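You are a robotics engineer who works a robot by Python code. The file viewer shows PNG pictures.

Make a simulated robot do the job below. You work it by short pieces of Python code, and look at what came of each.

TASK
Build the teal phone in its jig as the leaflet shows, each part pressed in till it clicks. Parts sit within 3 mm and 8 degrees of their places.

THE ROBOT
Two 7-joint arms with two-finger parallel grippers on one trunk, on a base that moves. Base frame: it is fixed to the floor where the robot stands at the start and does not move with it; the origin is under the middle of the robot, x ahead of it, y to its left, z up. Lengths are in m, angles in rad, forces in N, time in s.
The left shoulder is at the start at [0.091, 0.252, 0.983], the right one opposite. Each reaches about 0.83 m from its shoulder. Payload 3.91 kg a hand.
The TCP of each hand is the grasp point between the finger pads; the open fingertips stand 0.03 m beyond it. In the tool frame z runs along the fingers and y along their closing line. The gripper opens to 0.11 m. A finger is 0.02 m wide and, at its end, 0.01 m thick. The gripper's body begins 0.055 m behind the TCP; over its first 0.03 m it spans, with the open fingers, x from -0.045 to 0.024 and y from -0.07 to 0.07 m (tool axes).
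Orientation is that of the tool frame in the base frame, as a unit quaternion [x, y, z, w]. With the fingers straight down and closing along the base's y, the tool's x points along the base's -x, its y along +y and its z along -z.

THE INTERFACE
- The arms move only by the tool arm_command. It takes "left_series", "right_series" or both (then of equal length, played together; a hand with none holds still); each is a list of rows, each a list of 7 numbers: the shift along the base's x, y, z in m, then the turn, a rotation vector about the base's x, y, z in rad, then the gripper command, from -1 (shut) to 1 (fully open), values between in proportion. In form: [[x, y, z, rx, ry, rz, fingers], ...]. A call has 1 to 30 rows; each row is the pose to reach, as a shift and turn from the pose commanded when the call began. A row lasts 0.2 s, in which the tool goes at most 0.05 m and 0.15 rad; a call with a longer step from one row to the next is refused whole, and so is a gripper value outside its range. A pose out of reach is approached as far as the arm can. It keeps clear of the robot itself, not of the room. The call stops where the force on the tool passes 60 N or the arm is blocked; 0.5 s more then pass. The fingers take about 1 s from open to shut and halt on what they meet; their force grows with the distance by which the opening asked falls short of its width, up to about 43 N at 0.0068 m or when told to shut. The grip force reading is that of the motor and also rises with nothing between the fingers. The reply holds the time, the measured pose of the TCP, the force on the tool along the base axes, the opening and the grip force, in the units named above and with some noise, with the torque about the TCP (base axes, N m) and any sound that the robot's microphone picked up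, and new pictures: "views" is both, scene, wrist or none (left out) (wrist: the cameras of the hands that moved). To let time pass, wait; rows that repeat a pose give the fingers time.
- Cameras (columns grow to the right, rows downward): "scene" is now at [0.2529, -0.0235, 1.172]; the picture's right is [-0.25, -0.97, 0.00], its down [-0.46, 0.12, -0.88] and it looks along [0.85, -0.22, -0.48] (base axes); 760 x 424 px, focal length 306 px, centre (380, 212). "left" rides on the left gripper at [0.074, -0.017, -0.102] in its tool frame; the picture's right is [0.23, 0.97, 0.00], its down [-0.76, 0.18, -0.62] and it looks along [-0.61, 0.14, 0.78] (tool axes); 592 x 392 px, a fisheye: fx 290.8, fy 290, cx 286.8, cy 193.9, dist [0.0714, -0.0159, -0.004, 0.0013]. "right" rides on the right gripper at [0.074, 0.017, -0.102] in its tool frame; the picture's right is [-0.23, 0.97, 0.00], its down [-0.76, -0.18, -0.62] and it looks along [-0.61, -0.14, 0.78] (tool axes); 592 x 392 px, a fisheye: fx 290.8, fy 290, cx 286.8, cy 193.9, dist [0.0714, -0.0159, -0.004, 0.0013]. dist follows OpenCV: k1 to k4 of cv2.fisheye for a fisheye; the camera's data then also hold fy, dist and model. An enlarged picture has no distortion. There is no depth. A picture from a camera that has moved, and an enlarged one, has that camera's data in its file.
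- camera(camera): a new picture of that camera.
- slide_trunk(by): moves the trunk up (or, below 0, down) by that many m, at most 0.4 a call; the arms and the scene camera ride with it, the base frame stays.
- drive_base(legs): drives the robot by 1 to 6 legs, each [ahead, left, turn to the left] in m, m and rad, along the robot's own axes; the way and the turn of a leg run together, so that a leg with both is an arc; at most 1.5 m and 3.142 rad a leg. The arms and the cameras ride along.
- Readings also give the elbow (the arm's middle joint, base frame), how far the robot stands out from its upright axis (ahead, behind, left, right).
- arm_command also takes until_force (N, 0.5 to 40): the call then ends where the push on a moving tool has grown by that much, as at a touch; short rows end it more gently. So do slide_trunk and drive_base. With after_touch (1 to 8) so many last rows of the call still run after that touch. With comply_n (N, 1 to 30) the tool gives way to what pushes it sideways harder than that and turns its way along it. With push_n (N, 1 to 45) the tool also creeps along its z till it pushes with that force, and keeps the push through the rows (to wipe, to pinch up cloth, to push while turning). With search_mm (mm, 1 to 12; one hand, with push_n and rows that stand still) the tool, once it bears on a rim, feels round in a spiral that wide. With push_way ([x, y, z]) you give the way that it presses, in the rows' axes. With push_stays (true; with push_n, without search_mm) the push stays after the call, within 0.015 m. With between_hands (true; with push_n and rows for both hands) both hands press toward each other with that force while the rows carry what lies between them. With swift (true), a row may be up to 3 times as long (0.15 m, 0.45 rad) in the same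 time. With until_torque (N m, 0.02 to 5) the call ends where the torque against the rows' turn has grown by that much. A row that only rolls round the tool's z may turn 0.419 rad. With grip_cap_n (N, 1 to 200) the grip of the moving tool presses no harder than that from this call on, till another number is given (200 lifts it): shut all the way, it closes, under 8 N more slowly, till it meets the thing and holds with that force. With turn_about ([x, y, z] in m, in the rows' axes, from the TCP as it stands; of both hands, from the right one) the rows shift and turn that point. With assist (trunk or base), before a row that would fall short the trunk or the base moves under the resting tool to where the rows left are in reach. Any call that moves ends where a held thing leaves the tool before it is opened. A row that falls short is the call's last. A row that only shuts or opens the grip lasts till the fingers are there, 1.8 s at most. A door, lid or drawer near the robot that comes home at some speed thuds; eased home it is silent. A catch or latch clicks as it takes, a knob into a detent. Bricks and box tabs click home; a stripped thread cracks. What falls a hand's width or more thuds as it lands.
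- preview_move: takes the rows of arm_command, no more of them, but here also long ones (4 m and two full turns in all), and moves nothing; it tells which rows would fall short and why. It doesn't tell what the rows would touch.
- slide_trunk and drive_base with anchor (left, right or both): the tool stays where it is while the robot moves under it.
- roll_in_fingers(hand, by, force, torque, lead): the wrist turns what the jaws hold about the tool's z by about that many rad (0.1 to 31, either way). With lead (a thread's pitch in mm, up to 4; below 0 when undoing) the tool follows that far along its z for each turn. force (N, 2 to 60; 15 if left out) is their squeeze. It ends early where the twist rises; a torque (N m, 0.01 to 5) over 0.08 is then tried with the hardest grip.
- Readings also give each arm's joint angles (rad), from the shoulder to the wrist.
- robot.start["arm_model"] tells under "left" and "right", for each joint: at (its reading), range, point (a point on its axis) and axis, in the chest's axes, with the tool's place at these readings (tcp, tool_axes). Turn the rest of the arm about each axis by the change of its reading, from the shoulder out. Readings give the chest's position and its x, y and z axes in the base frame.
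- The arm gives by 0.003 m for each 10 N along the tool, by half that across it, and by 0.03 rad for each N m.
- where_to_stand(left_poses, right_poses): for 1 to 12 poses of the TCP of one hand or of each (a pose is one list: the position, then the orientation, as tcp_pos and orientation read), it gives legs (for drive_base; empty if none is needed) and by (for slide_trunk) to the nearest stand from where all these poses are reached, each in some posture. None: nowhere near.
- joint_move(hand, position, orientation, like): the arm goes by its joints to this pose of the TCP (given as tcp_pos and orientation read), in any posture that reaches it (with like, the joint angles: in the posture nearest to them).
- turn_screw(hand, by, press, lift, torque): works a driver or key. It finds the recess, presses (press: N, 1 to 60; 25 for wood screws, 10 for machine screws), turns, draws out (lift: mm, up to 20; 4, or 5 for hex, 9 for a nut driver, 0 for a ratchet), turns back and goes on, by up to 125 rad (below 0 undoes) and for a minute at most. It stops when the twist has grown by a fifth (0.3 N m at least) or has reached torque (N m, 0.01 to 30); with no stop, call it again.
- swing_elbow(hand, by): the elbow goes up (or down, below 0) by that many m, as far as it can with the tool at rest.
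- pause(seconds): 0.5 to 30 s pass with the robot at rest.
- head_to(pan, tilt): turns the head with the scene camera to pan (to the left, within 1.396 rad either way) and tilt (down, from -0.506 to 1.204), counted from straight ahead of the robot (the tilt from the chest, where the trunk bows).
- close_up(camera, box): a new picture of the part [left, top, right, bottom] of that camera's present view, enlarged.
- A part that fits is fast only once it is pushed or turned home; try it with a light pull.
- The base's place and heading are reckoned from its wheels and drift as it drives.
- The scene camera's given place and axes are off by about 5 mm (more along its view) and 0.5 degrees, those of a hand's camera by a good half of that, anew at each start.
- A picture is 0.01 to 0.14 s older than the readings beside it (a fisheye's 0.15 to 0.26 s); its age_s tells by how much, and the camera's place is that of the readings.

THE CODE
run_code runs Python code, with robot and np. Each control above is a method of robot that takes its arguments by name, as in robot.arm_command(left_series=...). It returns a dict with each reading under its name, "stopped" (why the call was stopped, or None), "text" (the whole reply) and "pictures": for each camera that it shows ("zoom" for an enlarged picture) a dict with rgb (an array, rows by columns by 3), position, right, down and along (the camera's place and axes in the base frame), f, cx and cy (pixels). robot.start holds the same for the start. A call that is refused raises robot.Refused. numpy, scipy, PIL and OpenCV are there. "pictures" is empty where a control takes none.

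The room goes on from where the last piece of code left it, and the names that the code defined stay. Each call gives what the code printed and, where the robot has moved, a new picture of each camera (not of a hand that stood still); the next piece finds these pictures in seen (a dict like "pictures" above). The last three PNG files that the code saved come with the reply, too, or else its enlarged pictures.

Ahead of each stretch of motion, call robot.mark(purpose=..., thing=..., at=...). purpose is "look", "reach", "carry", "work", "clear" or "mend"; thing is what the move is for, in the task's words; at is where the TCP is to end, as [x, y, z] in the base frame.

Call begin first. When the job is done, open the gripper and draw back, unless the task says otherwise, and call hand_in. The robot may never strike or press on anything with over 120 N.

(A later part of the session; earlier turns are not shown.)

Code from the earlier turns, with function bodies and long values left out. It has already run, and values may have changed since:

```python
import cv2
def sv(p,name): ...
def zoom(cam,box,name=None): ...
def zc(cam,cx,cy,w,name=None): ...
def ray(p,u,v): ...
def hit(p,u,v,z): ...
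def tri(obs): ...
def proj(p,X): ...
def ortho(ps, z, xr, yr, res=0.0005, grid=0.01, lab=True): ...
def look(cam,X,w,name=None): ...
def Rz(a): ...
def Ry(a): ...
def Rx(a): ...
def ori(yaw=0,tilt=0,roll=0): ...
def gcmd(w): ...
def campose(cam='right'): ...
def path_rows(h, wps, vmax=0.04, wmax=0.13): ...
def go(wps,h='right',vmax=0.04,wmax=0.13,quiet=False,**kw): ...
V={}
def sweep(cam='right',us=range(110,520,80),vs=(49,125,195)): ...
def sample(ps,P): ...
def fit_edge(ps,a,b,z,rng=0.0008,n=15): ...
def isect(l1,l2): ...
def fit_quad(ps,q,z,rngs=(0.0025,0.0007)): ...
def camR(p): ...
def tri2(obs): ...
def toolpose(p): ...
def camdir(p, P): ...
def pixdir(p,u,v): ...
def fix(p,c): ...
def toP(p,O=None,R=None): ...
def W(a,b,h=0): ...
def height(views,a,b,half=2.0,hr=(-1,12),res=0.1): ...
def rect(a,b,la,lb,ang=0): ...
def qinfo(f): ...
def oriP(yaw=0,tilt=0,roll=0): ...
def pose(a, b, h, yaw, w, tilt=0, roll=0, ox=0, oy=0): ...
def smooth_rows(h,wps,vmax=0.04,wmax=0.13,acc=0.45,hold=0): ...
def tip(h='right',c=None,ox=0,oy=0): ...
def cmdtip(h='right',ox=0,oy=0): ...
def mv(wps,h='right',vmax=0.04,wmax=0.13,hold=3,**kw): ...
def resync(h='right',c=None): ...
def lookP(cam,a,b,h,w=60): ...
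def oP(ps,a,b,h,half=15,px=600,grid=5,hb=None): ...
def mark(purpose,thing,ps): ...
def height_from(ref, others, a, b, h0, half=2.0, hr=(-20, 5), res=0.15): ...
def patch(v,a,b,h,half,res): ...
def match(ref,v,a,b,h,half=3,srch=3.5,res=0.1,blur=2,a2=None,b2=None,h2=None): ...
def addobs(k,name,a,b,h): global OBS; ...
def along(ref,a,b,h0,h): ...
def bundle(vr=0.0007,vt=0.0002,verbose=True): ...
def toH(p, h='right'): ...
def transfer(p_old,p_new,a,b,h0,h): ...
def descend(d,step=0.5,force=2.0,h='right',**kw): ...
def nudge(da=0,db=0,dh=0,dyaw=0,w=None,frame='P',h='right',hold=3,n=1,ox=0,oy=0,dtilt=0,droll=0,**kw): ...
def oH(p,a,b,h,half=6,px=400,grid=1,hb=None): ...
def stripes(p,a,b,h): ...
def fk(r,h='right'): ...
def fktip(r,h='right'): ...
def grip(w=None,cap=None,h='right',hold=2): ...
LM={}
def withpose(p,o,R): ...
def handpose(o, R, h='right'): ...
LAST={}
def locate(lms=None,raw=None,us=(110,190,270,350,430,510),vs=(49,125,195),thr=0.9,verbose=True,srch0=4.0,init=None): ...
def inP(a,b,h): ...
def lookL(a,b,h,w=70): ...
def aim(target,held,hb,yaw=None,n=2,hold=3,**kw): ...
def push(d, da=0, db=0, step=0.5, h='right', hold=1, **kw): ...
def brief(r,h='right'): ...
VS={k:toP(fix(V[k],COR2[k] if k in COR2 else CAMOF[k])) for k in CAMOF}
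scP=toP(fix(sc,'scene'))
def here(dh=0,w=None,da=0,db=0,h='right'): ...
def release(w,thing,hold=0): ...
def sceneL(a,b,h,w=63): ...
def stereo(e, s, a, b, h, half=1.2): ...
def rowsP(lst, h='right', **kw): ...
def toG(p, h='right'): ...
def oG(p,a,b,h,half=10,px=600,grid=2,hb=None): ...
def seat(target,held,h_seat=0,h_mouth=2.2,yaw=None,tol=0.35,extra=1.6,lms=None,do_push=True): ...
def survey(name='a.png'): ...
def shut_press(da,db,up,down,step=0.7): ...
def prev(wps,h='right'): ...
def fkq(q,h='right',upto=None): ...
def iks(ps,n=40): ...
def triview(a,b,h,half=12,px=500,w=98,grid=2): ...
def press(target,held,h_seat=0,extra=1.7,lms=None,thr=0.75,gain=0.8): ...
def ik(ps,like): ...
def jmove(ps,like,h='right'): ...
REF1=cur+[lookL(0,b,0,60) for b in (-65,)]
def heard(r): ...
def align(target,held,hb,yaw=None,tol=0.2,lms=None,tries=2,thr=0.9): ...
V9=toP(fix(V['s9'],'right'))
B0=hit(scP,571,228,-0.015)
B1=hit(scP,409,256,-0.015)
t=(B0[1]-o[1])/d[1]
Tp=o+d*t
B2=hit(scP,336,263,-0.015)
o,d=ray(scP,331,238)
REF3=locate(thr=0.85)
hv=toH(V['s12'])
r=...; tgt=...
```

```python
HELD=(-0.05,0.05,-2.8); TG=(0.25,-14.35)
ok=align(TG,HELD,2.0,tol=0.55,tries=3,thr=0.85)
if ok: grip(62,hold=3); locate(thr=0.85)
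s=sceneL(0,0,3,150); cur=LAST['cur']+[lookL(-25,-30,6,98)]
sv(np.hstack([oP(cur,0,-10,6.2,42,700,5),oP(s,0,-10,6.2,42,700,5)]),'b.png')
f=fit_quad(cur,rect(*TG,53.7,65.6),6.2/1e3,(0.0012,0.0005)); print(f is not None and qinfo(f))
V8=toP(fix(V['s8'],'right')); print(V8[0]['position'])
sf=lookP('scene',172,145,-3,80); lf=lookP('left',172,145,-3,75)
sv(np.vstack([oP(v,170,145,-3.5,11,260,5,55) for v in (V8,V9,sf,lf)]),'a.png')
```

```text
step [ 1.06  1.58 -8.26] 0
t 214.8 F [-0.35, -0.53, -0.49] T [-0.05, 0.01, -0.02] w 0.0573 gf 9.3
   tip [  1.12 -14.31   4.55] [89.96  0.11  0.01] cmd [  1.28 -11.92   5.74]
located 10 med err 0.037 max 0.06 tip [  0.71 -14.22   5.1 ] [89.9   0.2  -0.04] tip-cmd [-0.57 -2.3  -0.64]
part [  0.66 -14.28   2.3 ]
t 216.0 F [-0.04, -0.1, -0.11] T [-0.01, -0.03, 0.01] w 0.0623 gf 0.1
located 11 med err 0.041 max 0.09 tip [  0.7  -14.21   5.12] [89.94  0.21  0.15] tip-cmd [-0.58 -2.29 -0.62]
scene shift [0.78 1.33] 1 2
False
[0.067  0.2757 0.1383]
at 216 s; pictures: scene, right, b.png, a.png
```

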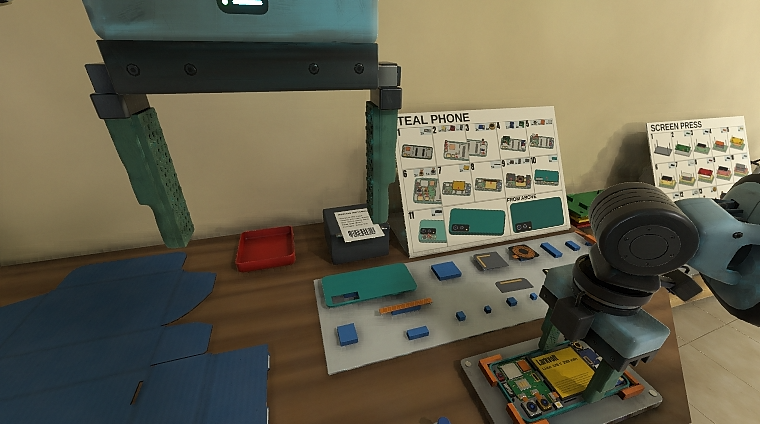

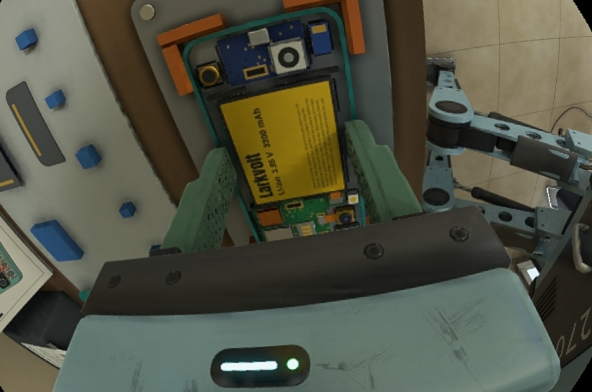

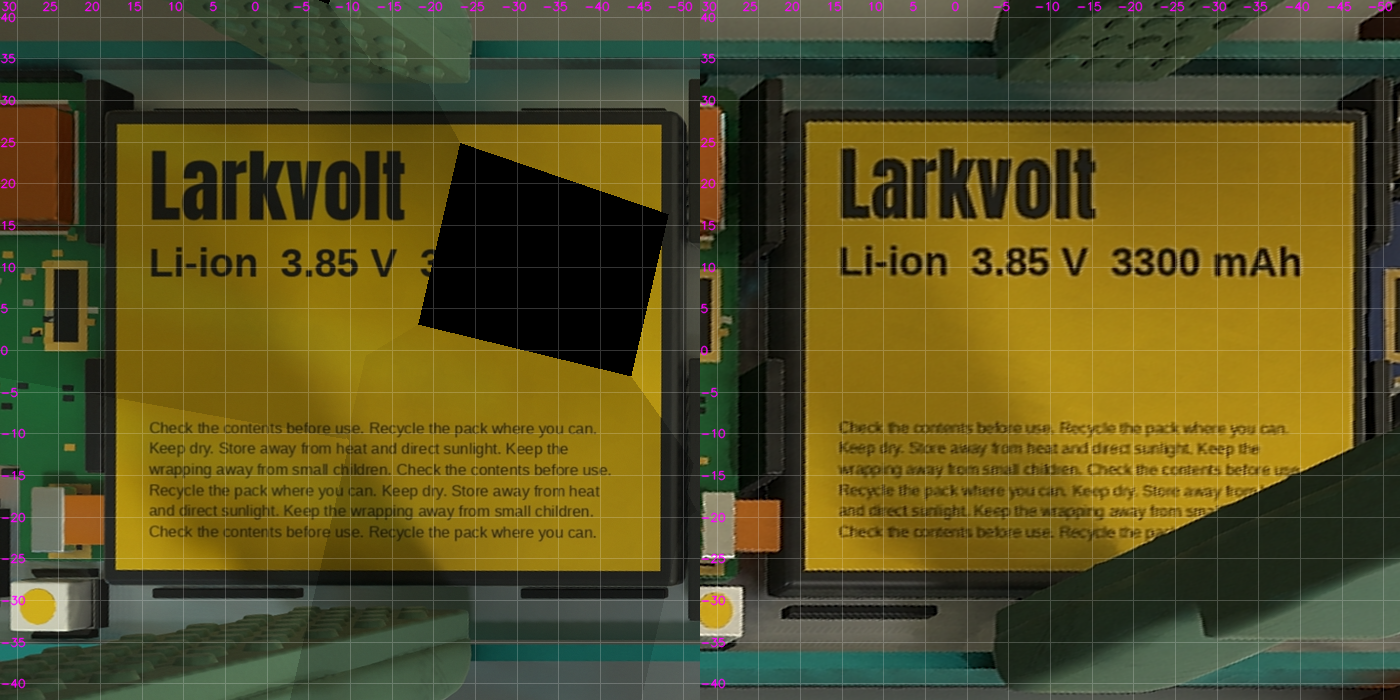

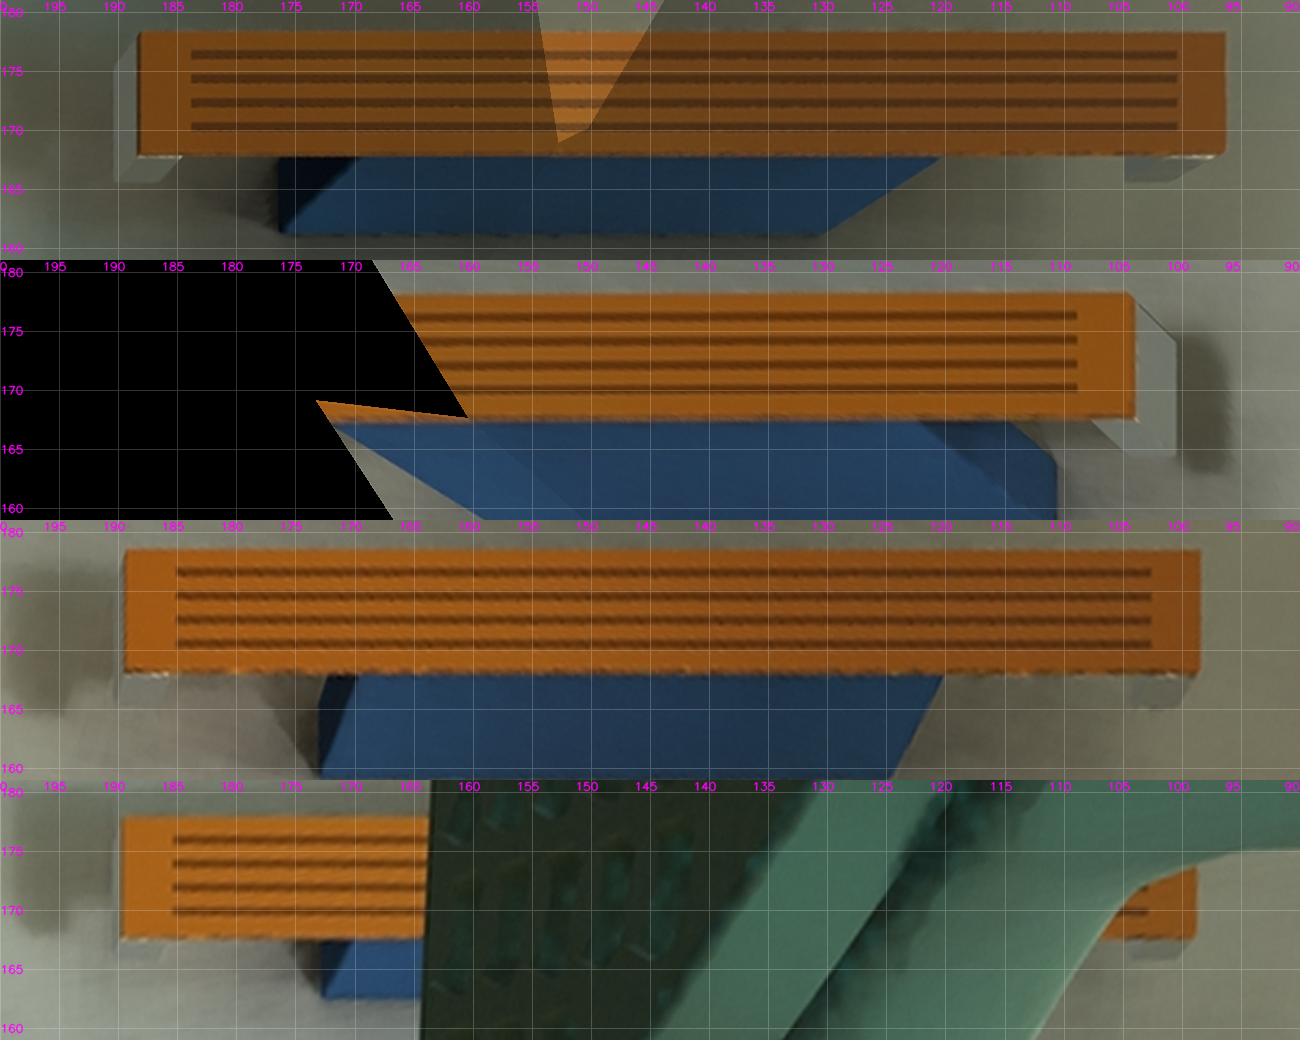

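```python
def wide_press(w,da,db,up,down,step=0.7,wait=3):
    n=int(np.ceil((up+down)/step))
    return rowsP([(da,db,up,None),(da,db,up,None)]+[(da,db,up,w)]*wait+[(da,db,up-(up+down)*(i+1)/n,w) for i in range(n)]+[(da,db,-down,w)]*3)
mark('work','battery',pose(0.3,-14,4.2,90,25))
r=wide_press(25,0,0,2.2,3.2,wait=1)
if heard(r):
    REF4=locate(thr=0.85)
    tgt=pose(170,145,6.5,0,101); mark('reach','ribbon cable',tgt)
    r=mv([here(18),pose(162,138,20,3,101),tgt],wmax=0.145); print(fktip(r),r['chest position'])
    V['s13']=sweep(vs=(49,125,195,250))
    e,sH,lH=triview(0,-46,-7,14)
    sv(oP(toH(V['s13']),0,0,-7,14,330,5,58),'c.png')
```

```text
t 221.2 F [-0.1, -1.12, 7.31] T [0.0, 0.03, 0.0] w 0.0253 gf 0.0
   > heard: snap
   fk [  1.48 -13.34   5.15] [89.98 -0.01 -0.05] cmd [  1.28 -11.92   2.54]
located 10 med err 0.035 max 0.05 tip [  0.33 -13.22   4.54] [89.94  0.2  -0.1 ] tip-cmd [-0.95 -1.3   2.  ]
t 224.9 F [0.21, 0.15, -0.17] T [-0.02, 0.01, 0.03] w 0.1008 gf 0.0
   tip [170.27 143.06   6.35] [0.1  0.32 0.09] cmd [170.  145.    6.5]
(array([170.3 , 144.86,   5.76]), array([0.13, 0.21, 0.01])) [0.0754, 0.0001, 0.9926]
slope [ 0.532 -0.445] slope [ 0.911 -0.535] slope [ 0.581 -0.478]
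at 225 s; pictures: scene, right, a.png, c.png
```

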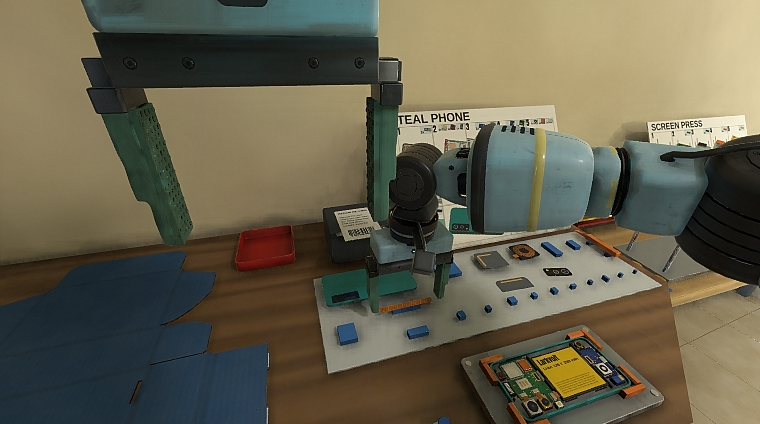

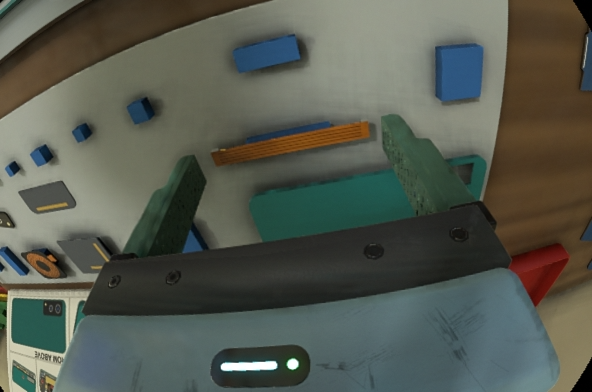

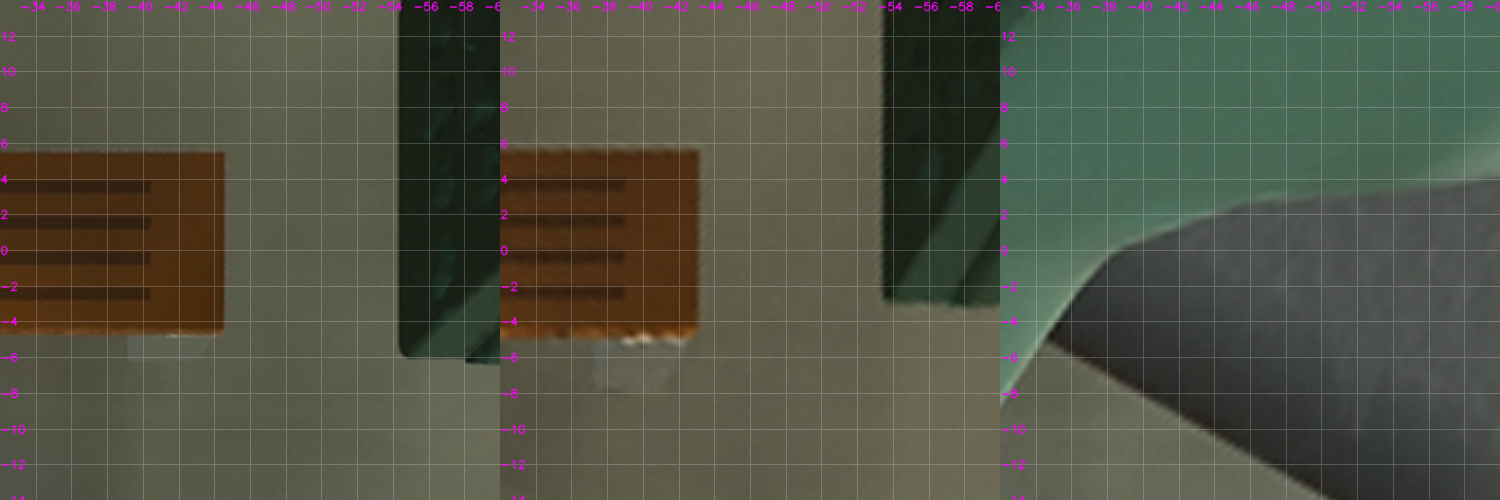

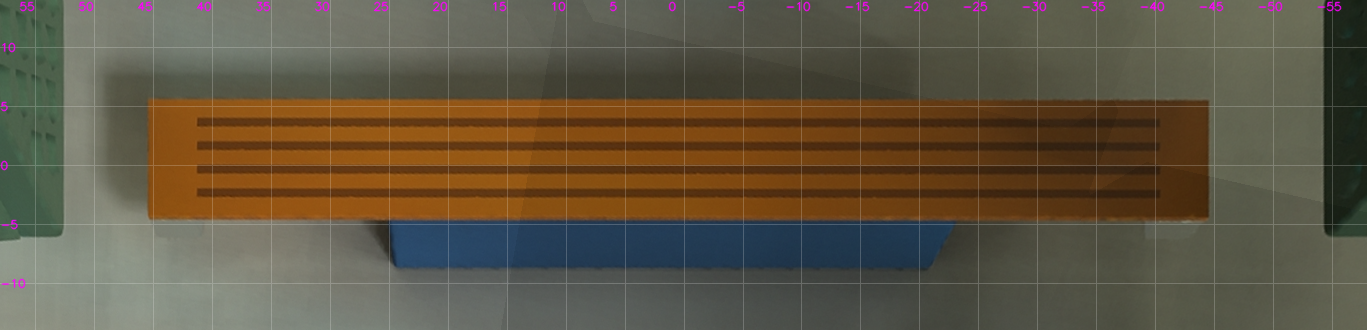

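```python
r=nudge(0.7,0.4,-9.0,frame='H',n=3,hold=3); print(fktip(r),r['chest position'])
e,sH,lH=triview(0,-46,1.8,14)
r=grip(None,5,hold=2)
e2=lookP('right',170,100,0,98); sv(oH(e2,0,-46,1.8,14,500,2),'c.png')
if r['right_grasp_force']>2 and r['right_grip_width']>0.088:
    tgt=pose(6.35,-14.75+1.6,14,0,0); mark('carry','ribbon cable',tgt)
    r=mv([here(22),pose(13,-7,22,0,0),tgt],vmax=0.035); print(r['chest position'])
    cur=locate(thr=0.85)
    hh=inP(0,0,1.8)[2]; s=sceneL(5,10,3,150); cur=cur+[lookL(6,-15,hh,98)]
    sv(np.vstack([oP(cur,6,-15,hh,14,330,5,58),oP(s,6,-15,hh,14,330,5,58)]),'b.png'); print(hh)
```

```text
t 226.2 F [0.19, -0.47, -0.14] T [-0.03, -0.01, 0.0] w 0.1008 gf 0.0
   tip [169.33 144.17  -4.32] [ 0.17  0.33 -0.04] cmd [170.7 145.4  -2.5]
(array([170.1 , 145.03,  -4.47]), array([ 0.17,  0.24, -0.06])) [0.0754, 0.0001, 0.9926]
slope [ 0.567 -0.474] slope [ 0.903 -0.528] slope [ 0.575 -0.471] 
t 227.8 F [-0.05, -0.27, 0.11] T [-0.02, -0.01, -0.01] w 0.0903 gf 7.3
t 230.5 F [0.03, -0.26, -0.23] T [0.01, 0.0, 0.0] w 0.0903 gf 6.8
   tip [  5.48 -14.07  12.5 ] [ 0.17  0.23 -0.02] cmd [  6.35 -13.15  14.  ]
[0.0738, 0.0003, 0.9958]
located 11 med err 0.036 max 0.37 tip [  5.02 -14.75  12.29] [0.23 0.19 0.28] tip-cmd [-1.33 -1.6  -1.71]
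scene shift [0.81 1.39] 3 3
14.084982373811854
at 231 s; pictures: scene, right, a.png, c.png, b.png
```

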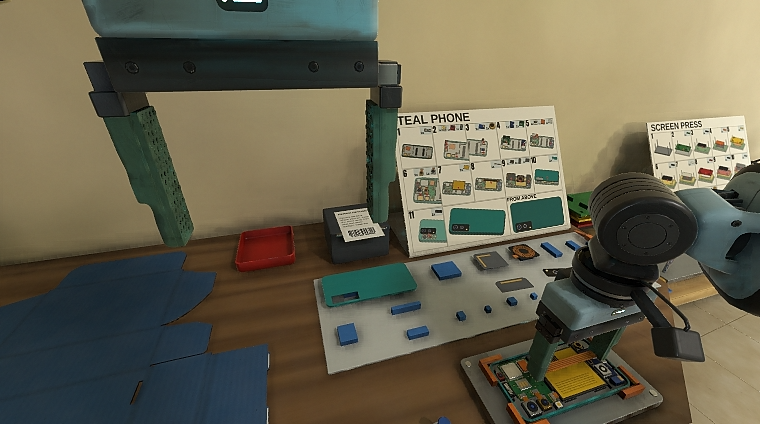

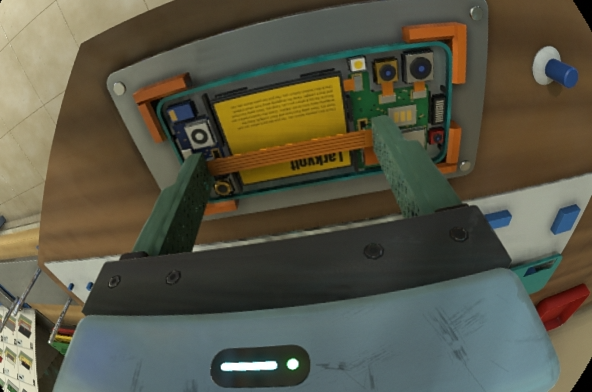

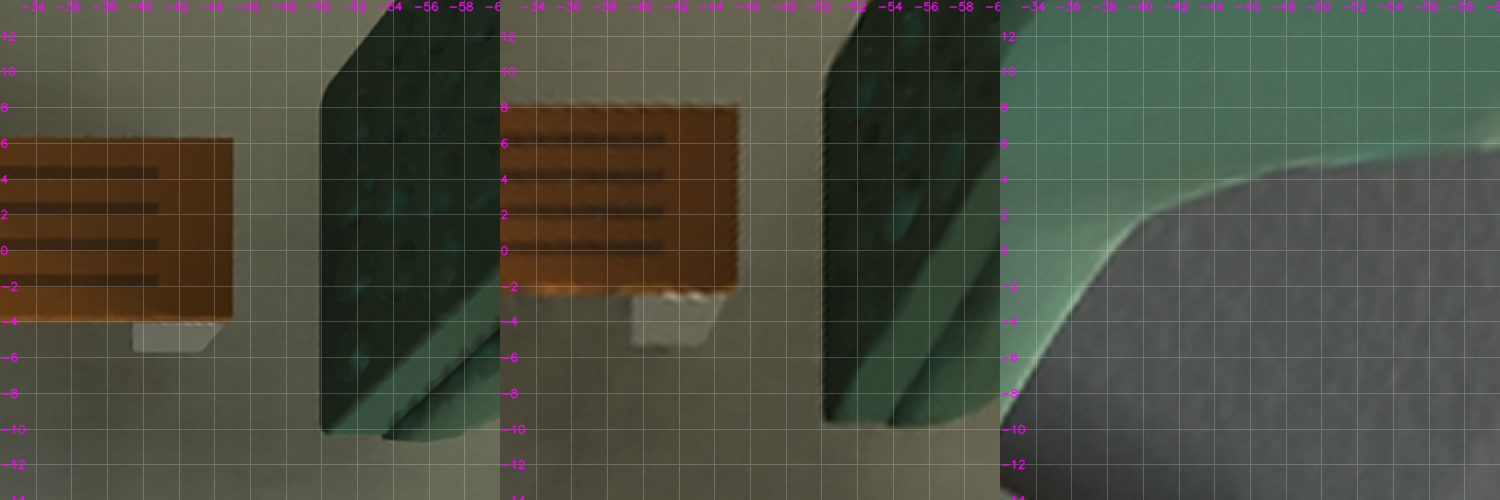

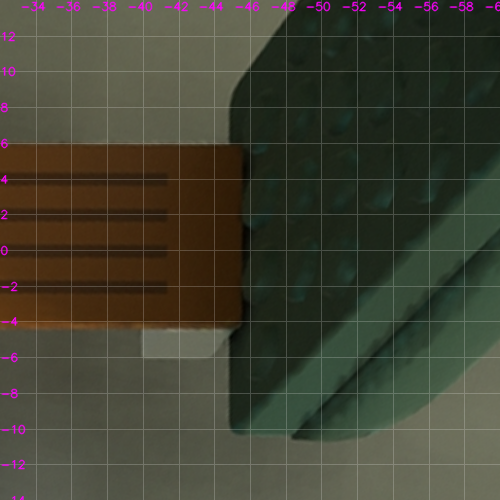

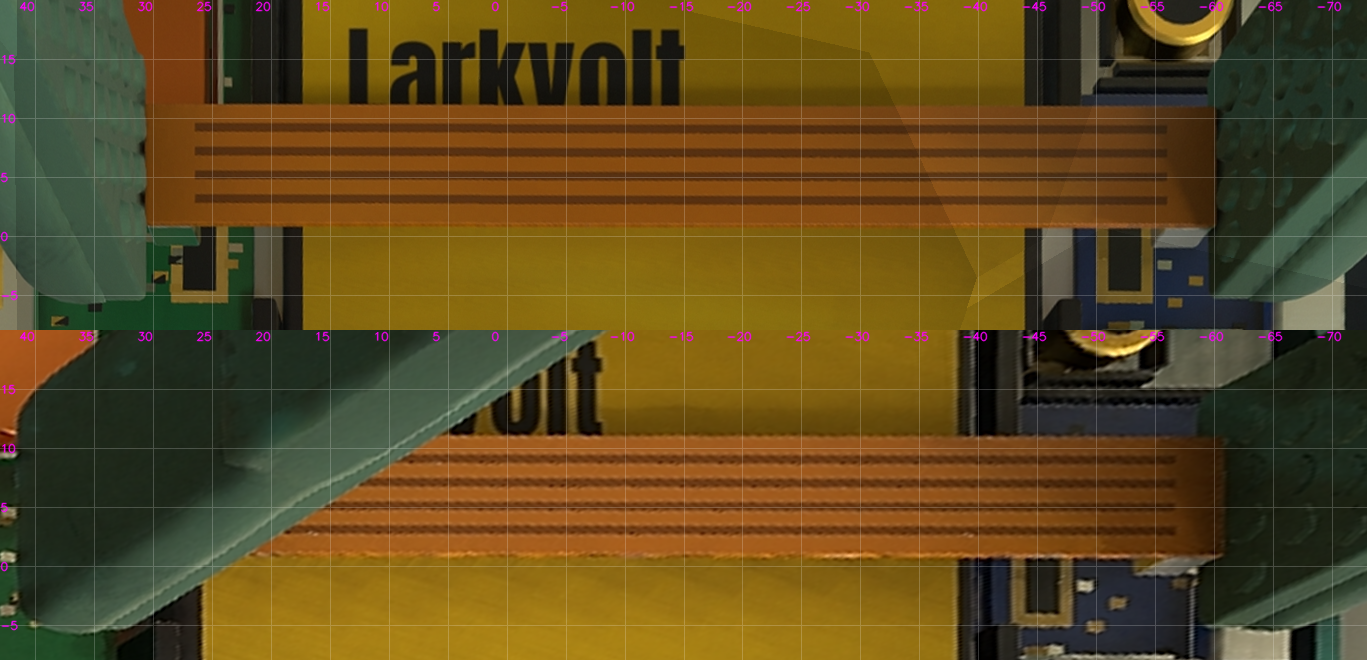

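```python
HELD=(0.55,0.05,-1.0); TG=(6.35,-14.75)
ok=align(TG,HELD,4.3,tol=0.55,tries=3,thr=0.85)
if ok: grip(94.5,hold=3); locate(thr=0.85)
s=sceneL(5,10,3,150); cur=LAST['cur']+[lookL(6,-15,6,98)]
sv(np.vstack([oP(cur,6,-15,6.1,14,330,5,58),oP(s,6,-15,6.1,14,330,5,58)]),'b.png')
a1=zc('scene',519,181,45); sv(a1,'a.png')
V11=toP(fix(V['s11'],'right')); V12=toP(fix(V['s12'],'right'))
sv(np.hstack([oP(VS['s3'],243,-100,-4.4,38,540,5,78)]),'c.png')
```

```text
step [ 0.79 -0.05 -6.98] 0
t 231.6 F [-0.33, -0.18, -0.04] T [-0.02, 0.01, -0.03] w 0.0903 gf 7.2
   tip [  7.54 -12.61   6.55] [ 0.09  0.27 -0.04] cmd [  7.14 -13.2    7.02]
located 14 med err 0.049 max 0.51 tip [  6.58 -14.25   5.4 ] [0.24 0.19 0.21] tip-cmd [-0.56 -1.05 -1.62]
part [  7.13 -14.19   4.39]
step [-0.78 -0.56 -0.09] 0
t 232.5 F [-0.15, -0.19, -0.58] T [0.01, 0.01, 0.01] w 0.0903 gf 7.6
   tip [  6.33 -14.44   5.26] [0.12 0.32 0.08] cmd [  6.36 -13.76   6.92]
located 14 med err 0.077 max 0.45 tip [  5.42 -14.86   5.69] [0.22 0.17 0.17] tip-cmd [-0.94 -1.1  -1.23]
part [  5.96 -14.81   4.69]
t 233.7 F [-0.05, -0.07, -0.11] T [-0.01, -0.05, 0.0] w 0.0939 gf 0.1
located 10 med err 0.07 max 0.41 tip [  5.43 -14.92   5.66] [0.22 0.21 0.25] tip-cmd [-0.93 -1.16 -1.26]
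scene shift [0.79 1.37] 3 3
at 234 s; pictures: scene, right, b.png, a.png, c.png
```

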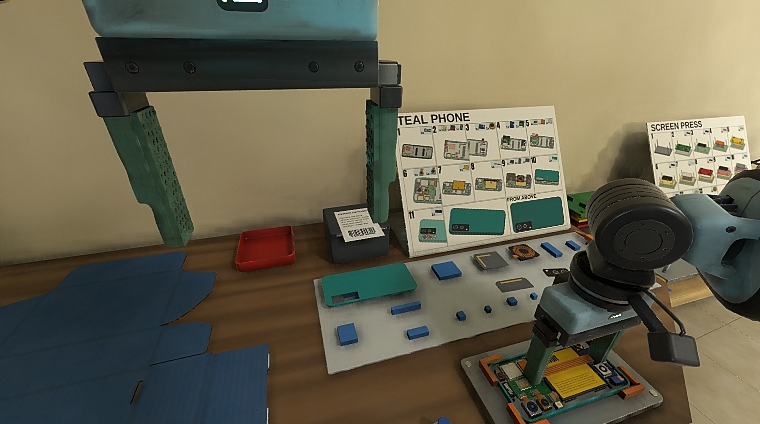

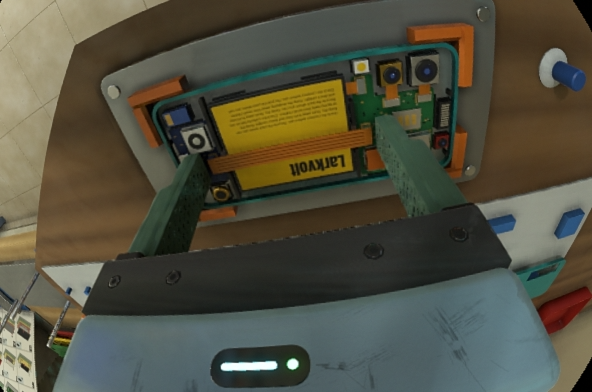

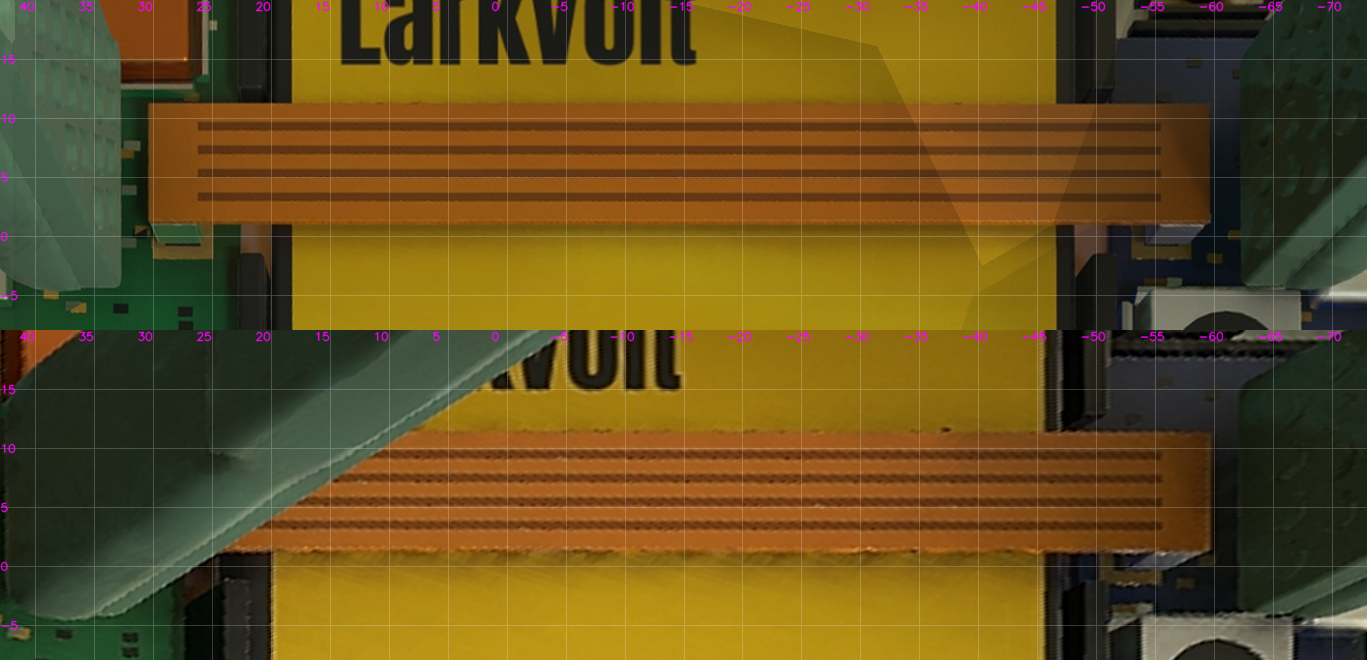

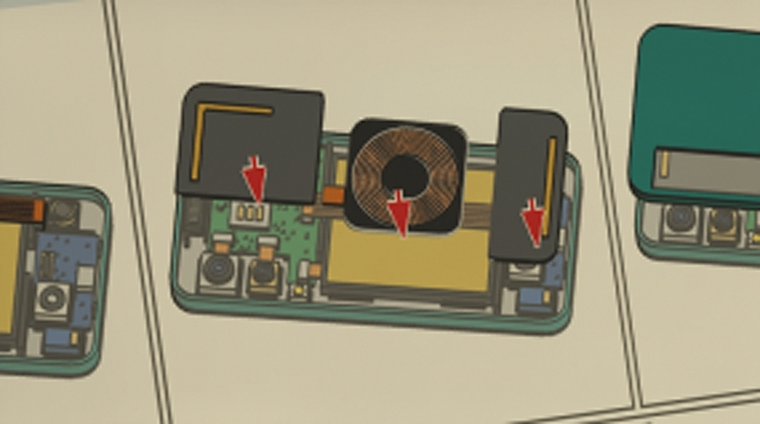

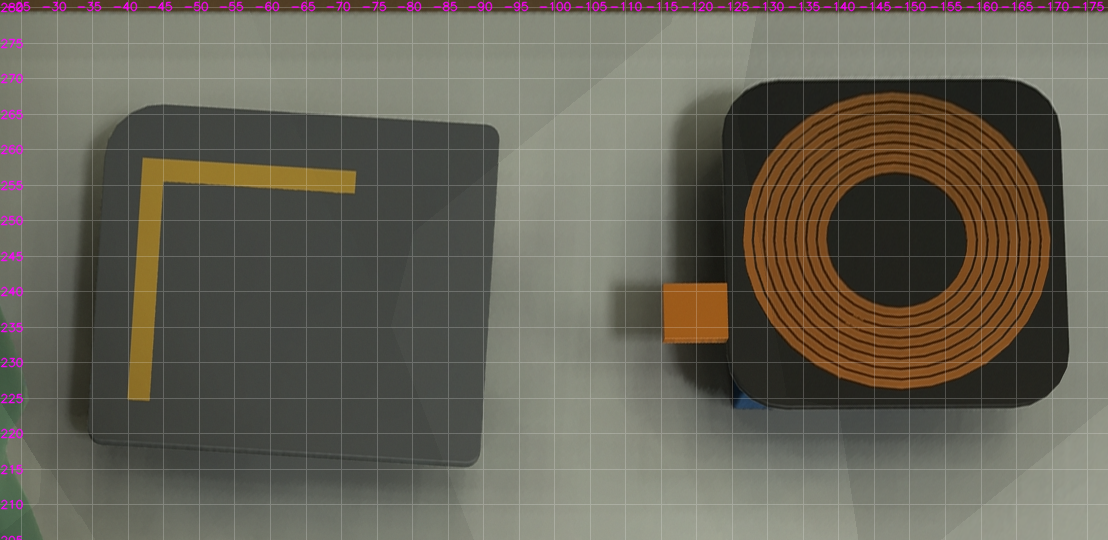

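```python
print(tip(), cmdtip())
```

```text
(array([  6.24, -14.43,   5.26]), array([0.12, 0.32, 0.09])) [  6.36 -13.76   6.92]
at 234 s; pictures: none, as the robot has not moved
```

```python
print(list(LM))
r=robot.camera(camera='right'); sv(r['pictures']['right']['rgb'],'b.png')
s=lookP('scene',5,-15,5,130); sv(s['rgb'],'a.png')
```

```text
['pin0', 'pin1', 'pin2', 'pin3', 'sub0', 'sub1', 'sub2', 'sub3', 'jk0', 'jk1', 'ea0', 'ea1', 'fl', 'oc0', 'oc1', 'oc2', 'oc3', 'oe0', 'oe1', 'oe2', 'oe3', 'mb0', 'mb1', 'mb2', 'mb3', 'mb4', 'mb5', 'mb6', 'mb7', 'spk', 'mot', 'sim0', 'sim1']
at 234 s; pictures: b.png, a.png
```

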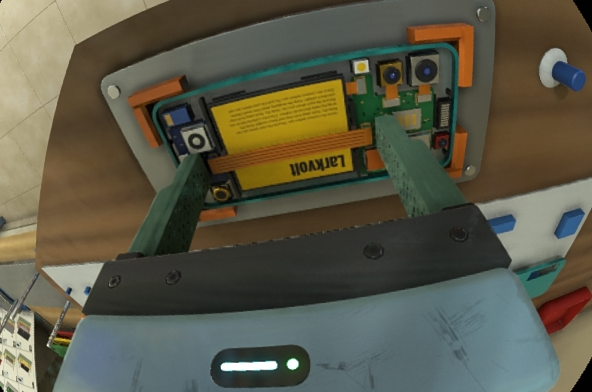

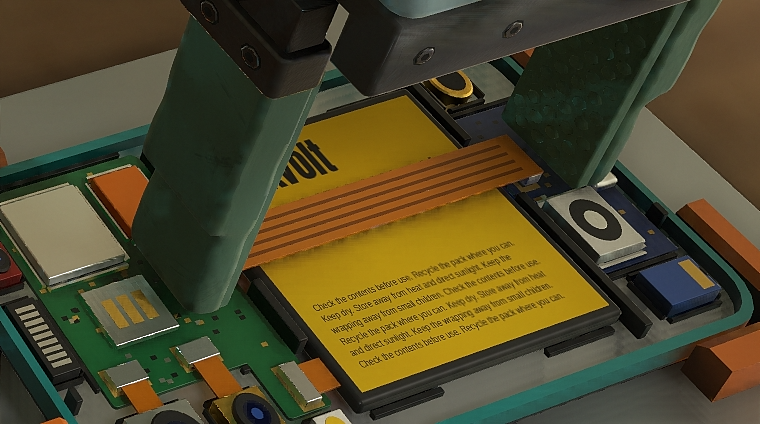

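```python
mark('work','ribbon cable',here(-3))
r=wide_press(40,0.8,0,2.5,3.0,wait=4); print(heard(r)); print(r['text'][-400:])
s=lookP('scene',5,-15,5,130); sv(s['rgb'],'a.png')
```

```text
t 240.8 F [-0.01, -0.03, 5.15] T [0.01, 0.03, -0.04] w 0.0395 gf 0.1
   > heard: snap
   fk [  6.13 -13.96   5.62] [ 0.02  0.1  -0.03] cmd [  7.16 -13.76   3.92]
True
lbow: [0.2321, -0.5529, 1.028]
right joints allow a turn about the tool's z of: [2.094, -3.84]
trunk travel left (down, up): [-0.242, 0.272]
robot x, y, heading: [0.0019, 0.0024, -0.003]
stands out: [0.495, 0.322, 0.333, 0.623]
chest position: [0.0736, 0.0004, 0.9958]
chest axes: [[0.8028, -0.0001, -0.5962], [0.0, 1.0, -0.0002], [0.5962, 0.0001, 0.8028]]
head pan, tilt: [-0.253, 0.496]
heard: snap
at 241 s; pictures: scene, right, a.png
```

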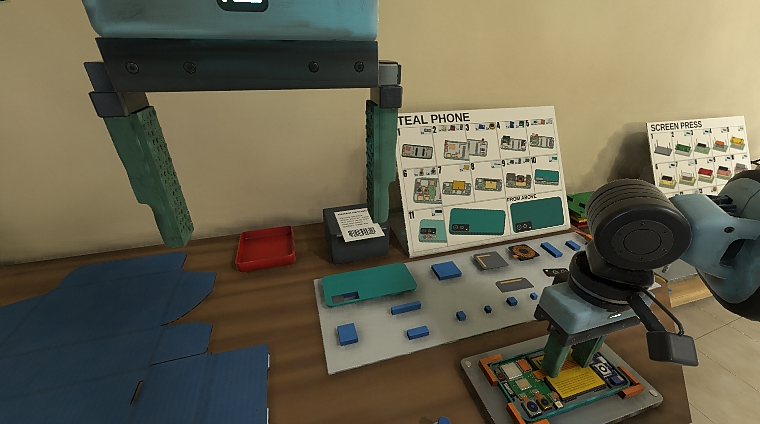

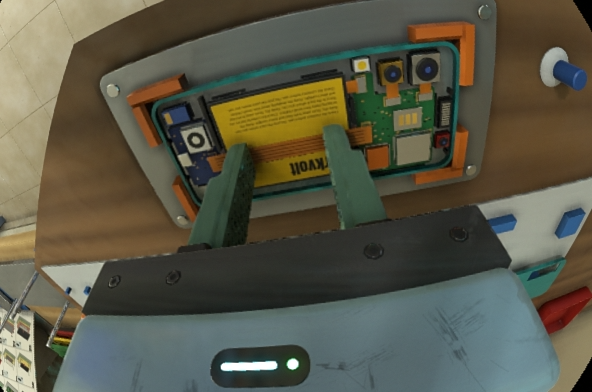

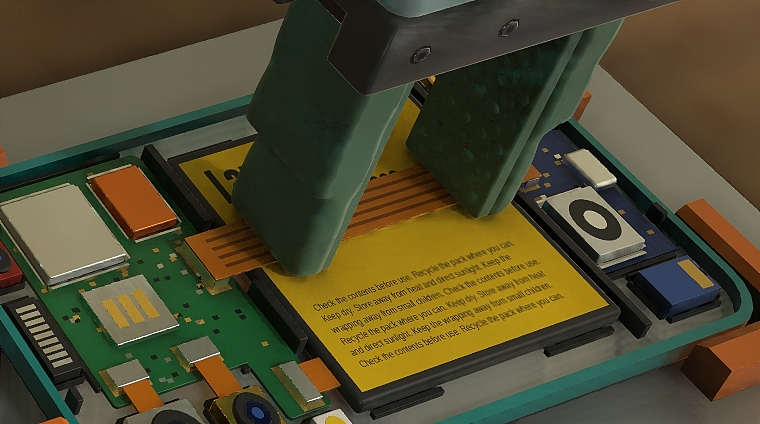

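```python
p9=zc('scene',519,177,56); sv(p9['rgb'],'b.png')
p10=zc('scene',490,215,170); sv(p10['rgb'],'c.png')
V13=survey('a.png')
```

```text
at 241 s; pictures: b.png, c.png, a.png
```

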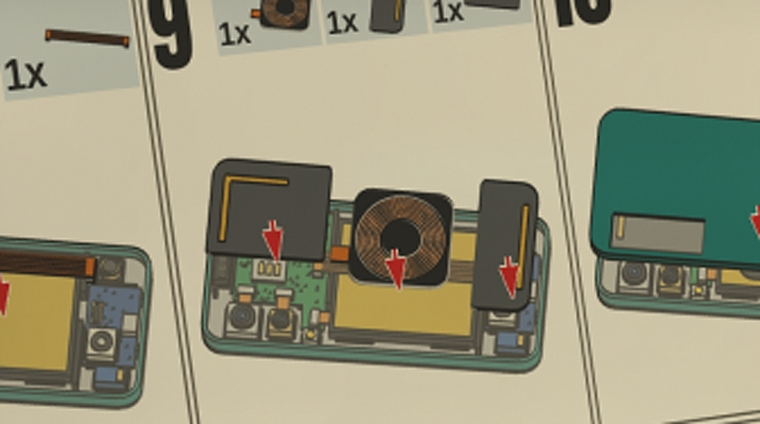

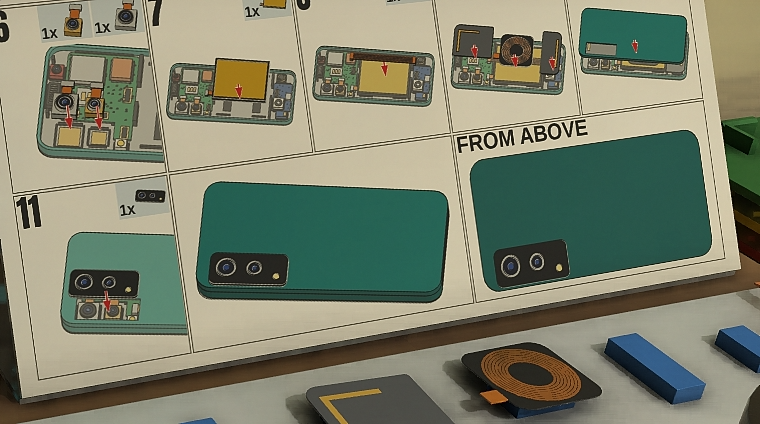

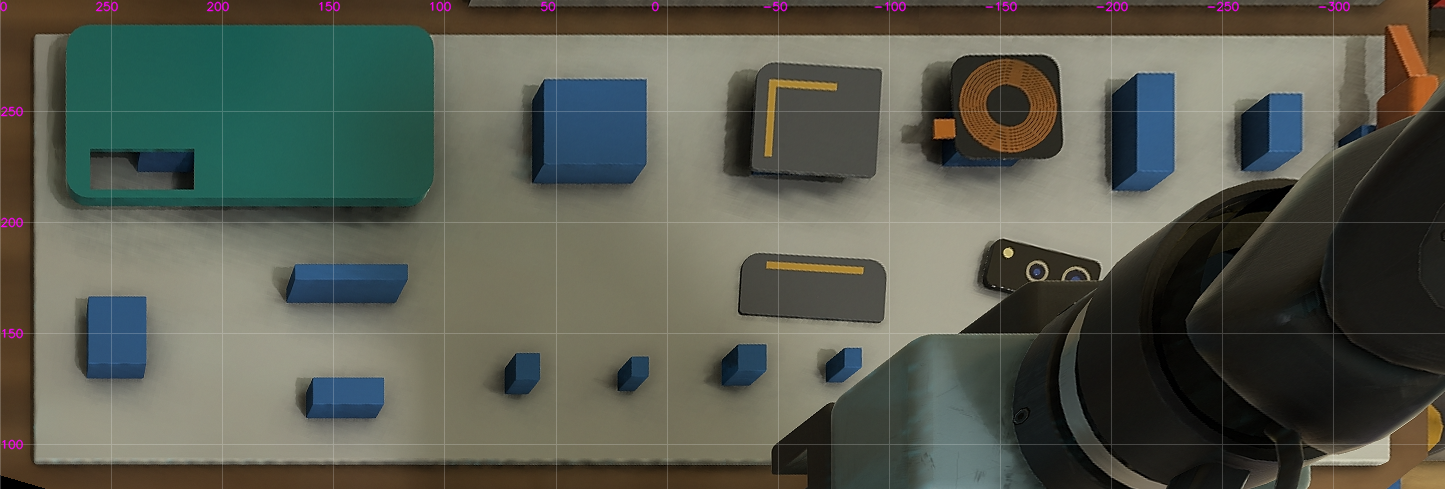

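```python
ps=[zc('scene',519,177,50) for i in range(6)]
A9=np.mean([p['rgb'].astype(float) for p in ps],0); p9=dict(ps[0],rgb=A9.astype(np.uint8))
big=cv2.resize(A9.astype(np.uint8)[100:424,150:620],None,fx=3,fy=3,interpolation=cv2.INTER_CUBIC)
big=np.clip(big*1.25,0,255).astype(np.uint8)
for x in range(150,620,50): cv2.line(big,((x-150)*3,0),((x-150)*3,12),(255,0,255),1); cv2.putText(big,str(x),((x-150)*3,25),0,0.5,(255,0,255),1)
for y in range(100,424,50): cv2.line(big,(0,(y-100)*3),(12,(y-100)*3),(255,0,255),1); cv2.putText(big,str(y),(14,(y-100)*3),0,0.5,(255,0,255),1)
sv(big,'a.png')
pl=zc('scene',482,182,290); sv(pl['rgb'],'b.png')
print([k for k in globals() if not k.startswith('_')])
```

```text
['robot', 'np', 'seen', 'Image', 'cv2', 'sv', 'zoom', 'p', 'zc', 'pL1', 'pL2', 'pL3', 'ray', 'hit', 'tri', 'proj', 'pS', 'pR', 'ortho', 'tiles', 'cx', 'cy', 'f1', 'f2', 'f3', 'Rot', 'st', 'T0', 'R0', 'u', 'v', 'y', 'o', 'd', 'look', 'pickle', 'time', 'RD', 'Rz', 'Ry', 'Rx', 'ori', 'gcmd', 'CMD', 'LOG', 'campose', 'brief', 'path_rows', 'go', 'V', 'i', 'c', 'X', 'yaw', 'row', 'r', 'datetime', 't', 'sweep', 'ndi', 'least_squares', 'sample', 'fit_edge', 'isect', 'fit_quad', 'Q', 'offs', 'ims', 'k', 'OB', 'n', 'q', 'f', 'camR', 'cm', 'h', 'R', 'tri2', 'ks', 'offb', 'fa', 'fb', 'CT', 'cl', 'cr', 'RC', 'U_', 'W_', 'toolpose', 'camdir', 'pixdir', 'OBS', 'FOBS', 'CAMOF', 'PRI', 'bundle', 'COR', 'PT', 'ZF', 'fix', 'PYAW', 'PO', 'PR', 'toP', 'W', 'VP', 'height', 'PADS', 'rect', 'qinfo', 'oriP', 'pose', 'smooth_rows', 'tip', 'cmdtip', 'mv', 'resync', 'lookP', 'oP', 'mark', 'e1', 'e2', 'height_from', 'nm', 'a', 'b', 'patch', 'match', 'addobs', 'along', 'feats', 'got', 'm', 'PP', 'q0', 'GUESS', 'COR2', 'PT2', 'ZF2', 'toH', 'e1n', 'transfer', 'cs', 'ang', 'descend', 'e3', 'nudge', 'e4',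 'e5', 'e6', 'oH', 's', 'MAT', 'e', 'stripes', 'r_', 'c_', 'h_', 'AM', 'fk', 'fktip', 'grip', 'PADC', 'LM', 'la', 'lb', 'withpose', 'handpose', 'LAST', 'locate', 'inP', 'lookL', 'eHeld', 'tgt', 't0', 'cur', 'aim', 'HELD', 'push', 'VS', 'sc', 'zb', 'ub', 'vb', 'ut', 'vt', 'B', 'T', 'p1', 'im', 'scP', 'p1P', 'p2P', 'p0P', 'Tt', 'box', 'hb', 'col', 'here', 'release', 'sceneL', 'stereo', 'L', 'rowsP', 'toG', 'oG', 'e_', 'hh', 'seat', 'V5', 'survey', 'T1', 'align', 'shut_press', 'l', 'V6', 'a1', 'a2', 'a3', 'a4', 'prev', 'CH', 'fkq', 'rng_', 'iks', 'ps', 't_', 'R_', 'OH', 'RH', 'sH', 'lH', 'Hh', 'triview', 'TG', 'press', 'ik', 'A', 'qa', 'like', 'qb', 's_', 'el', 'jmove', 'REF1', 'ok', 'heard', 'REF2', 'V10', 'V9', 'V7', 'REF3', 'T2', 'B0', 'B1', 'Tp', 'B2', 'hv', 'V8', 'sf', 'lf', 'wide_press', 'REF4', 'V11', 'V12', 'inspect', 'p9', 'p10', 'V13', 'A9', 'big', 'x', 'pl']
at 241 s; pictures: a.png, b.png
```

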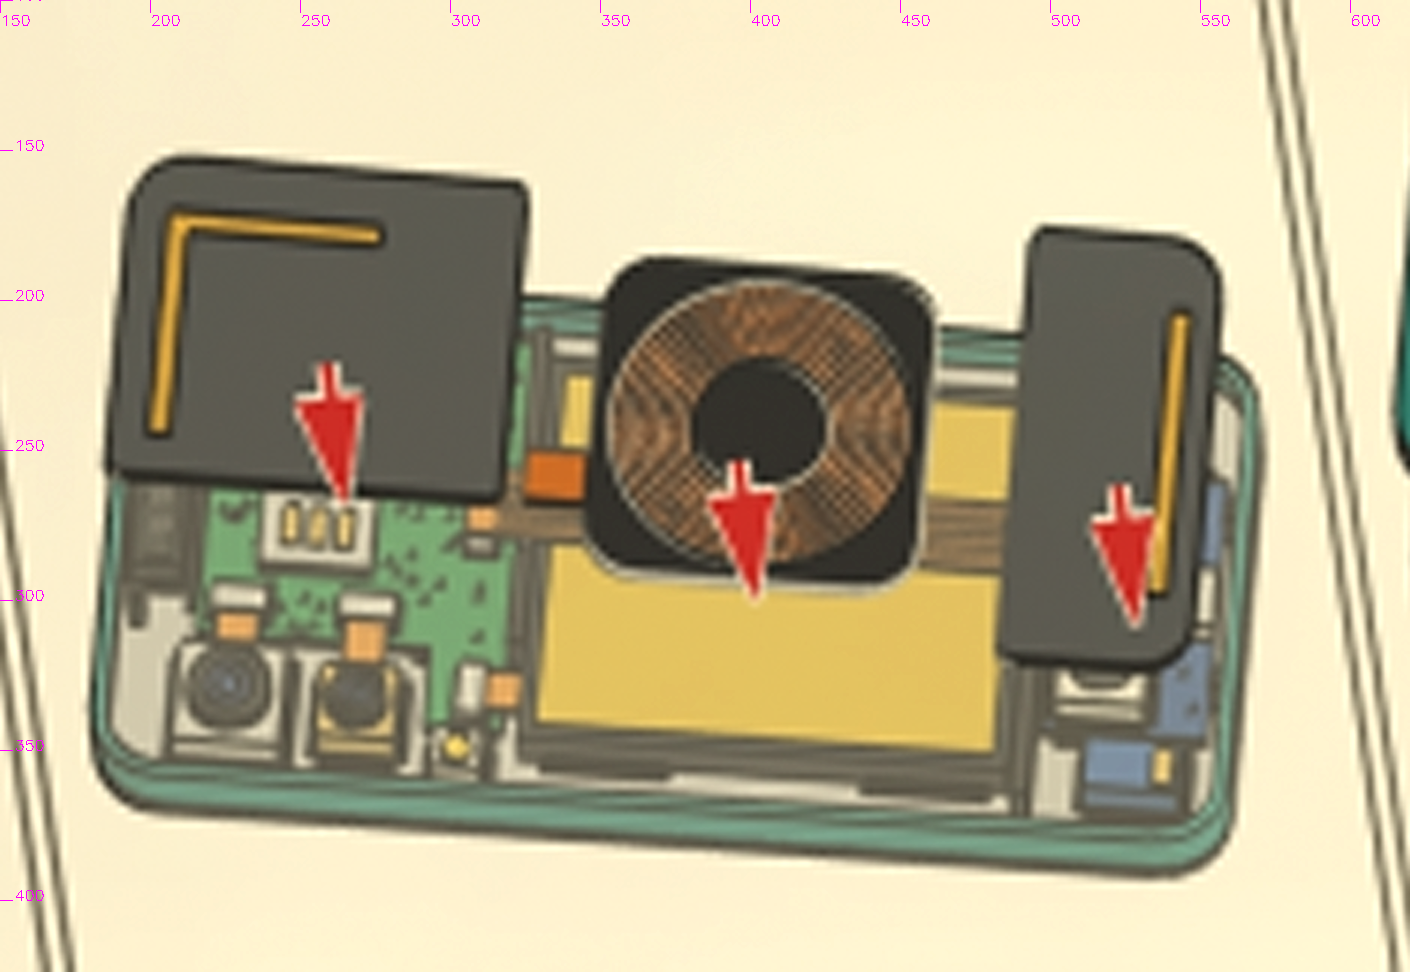

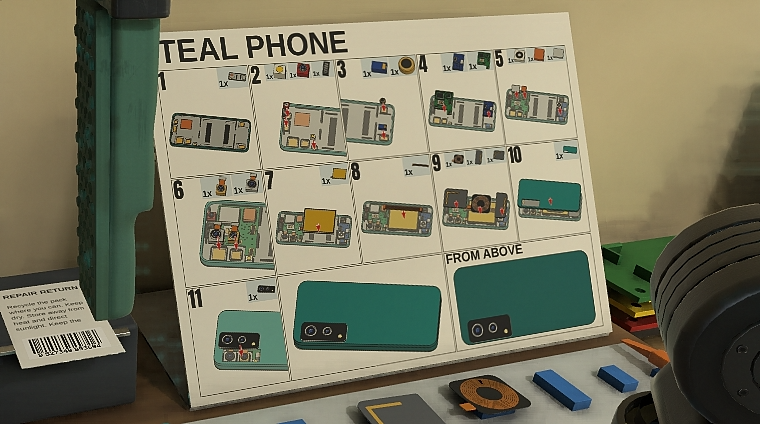

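```python
cur=locate(thr=0.8,raw=sweep()); print(LAST['used'])
REF5=cur
sv(oP(cur,0,0,4.5,48,800,10,90),'a.png')
sv(oP(REF4,0,0,4.5,48,800,10,90),'b.png')
```

```text
located 7 med err 0.187 max 0.48 tip [  6.49 -14.68   5.21] [ 0.13  0.09 -0.02] tip-cmd [-0.67 -0.92  1.29]
{'pin0': np.float64(0.14), 'pin3': np.float64(0.02), 'ea1': np.float64(0.48), 'fl': np.float64(0.45), 'oc0': np.float64(0.12), 'oc3': np.float64(0.4), 'oe0': np.float64(0.19)}
at 241 s; pictures: a.png, b.png
```

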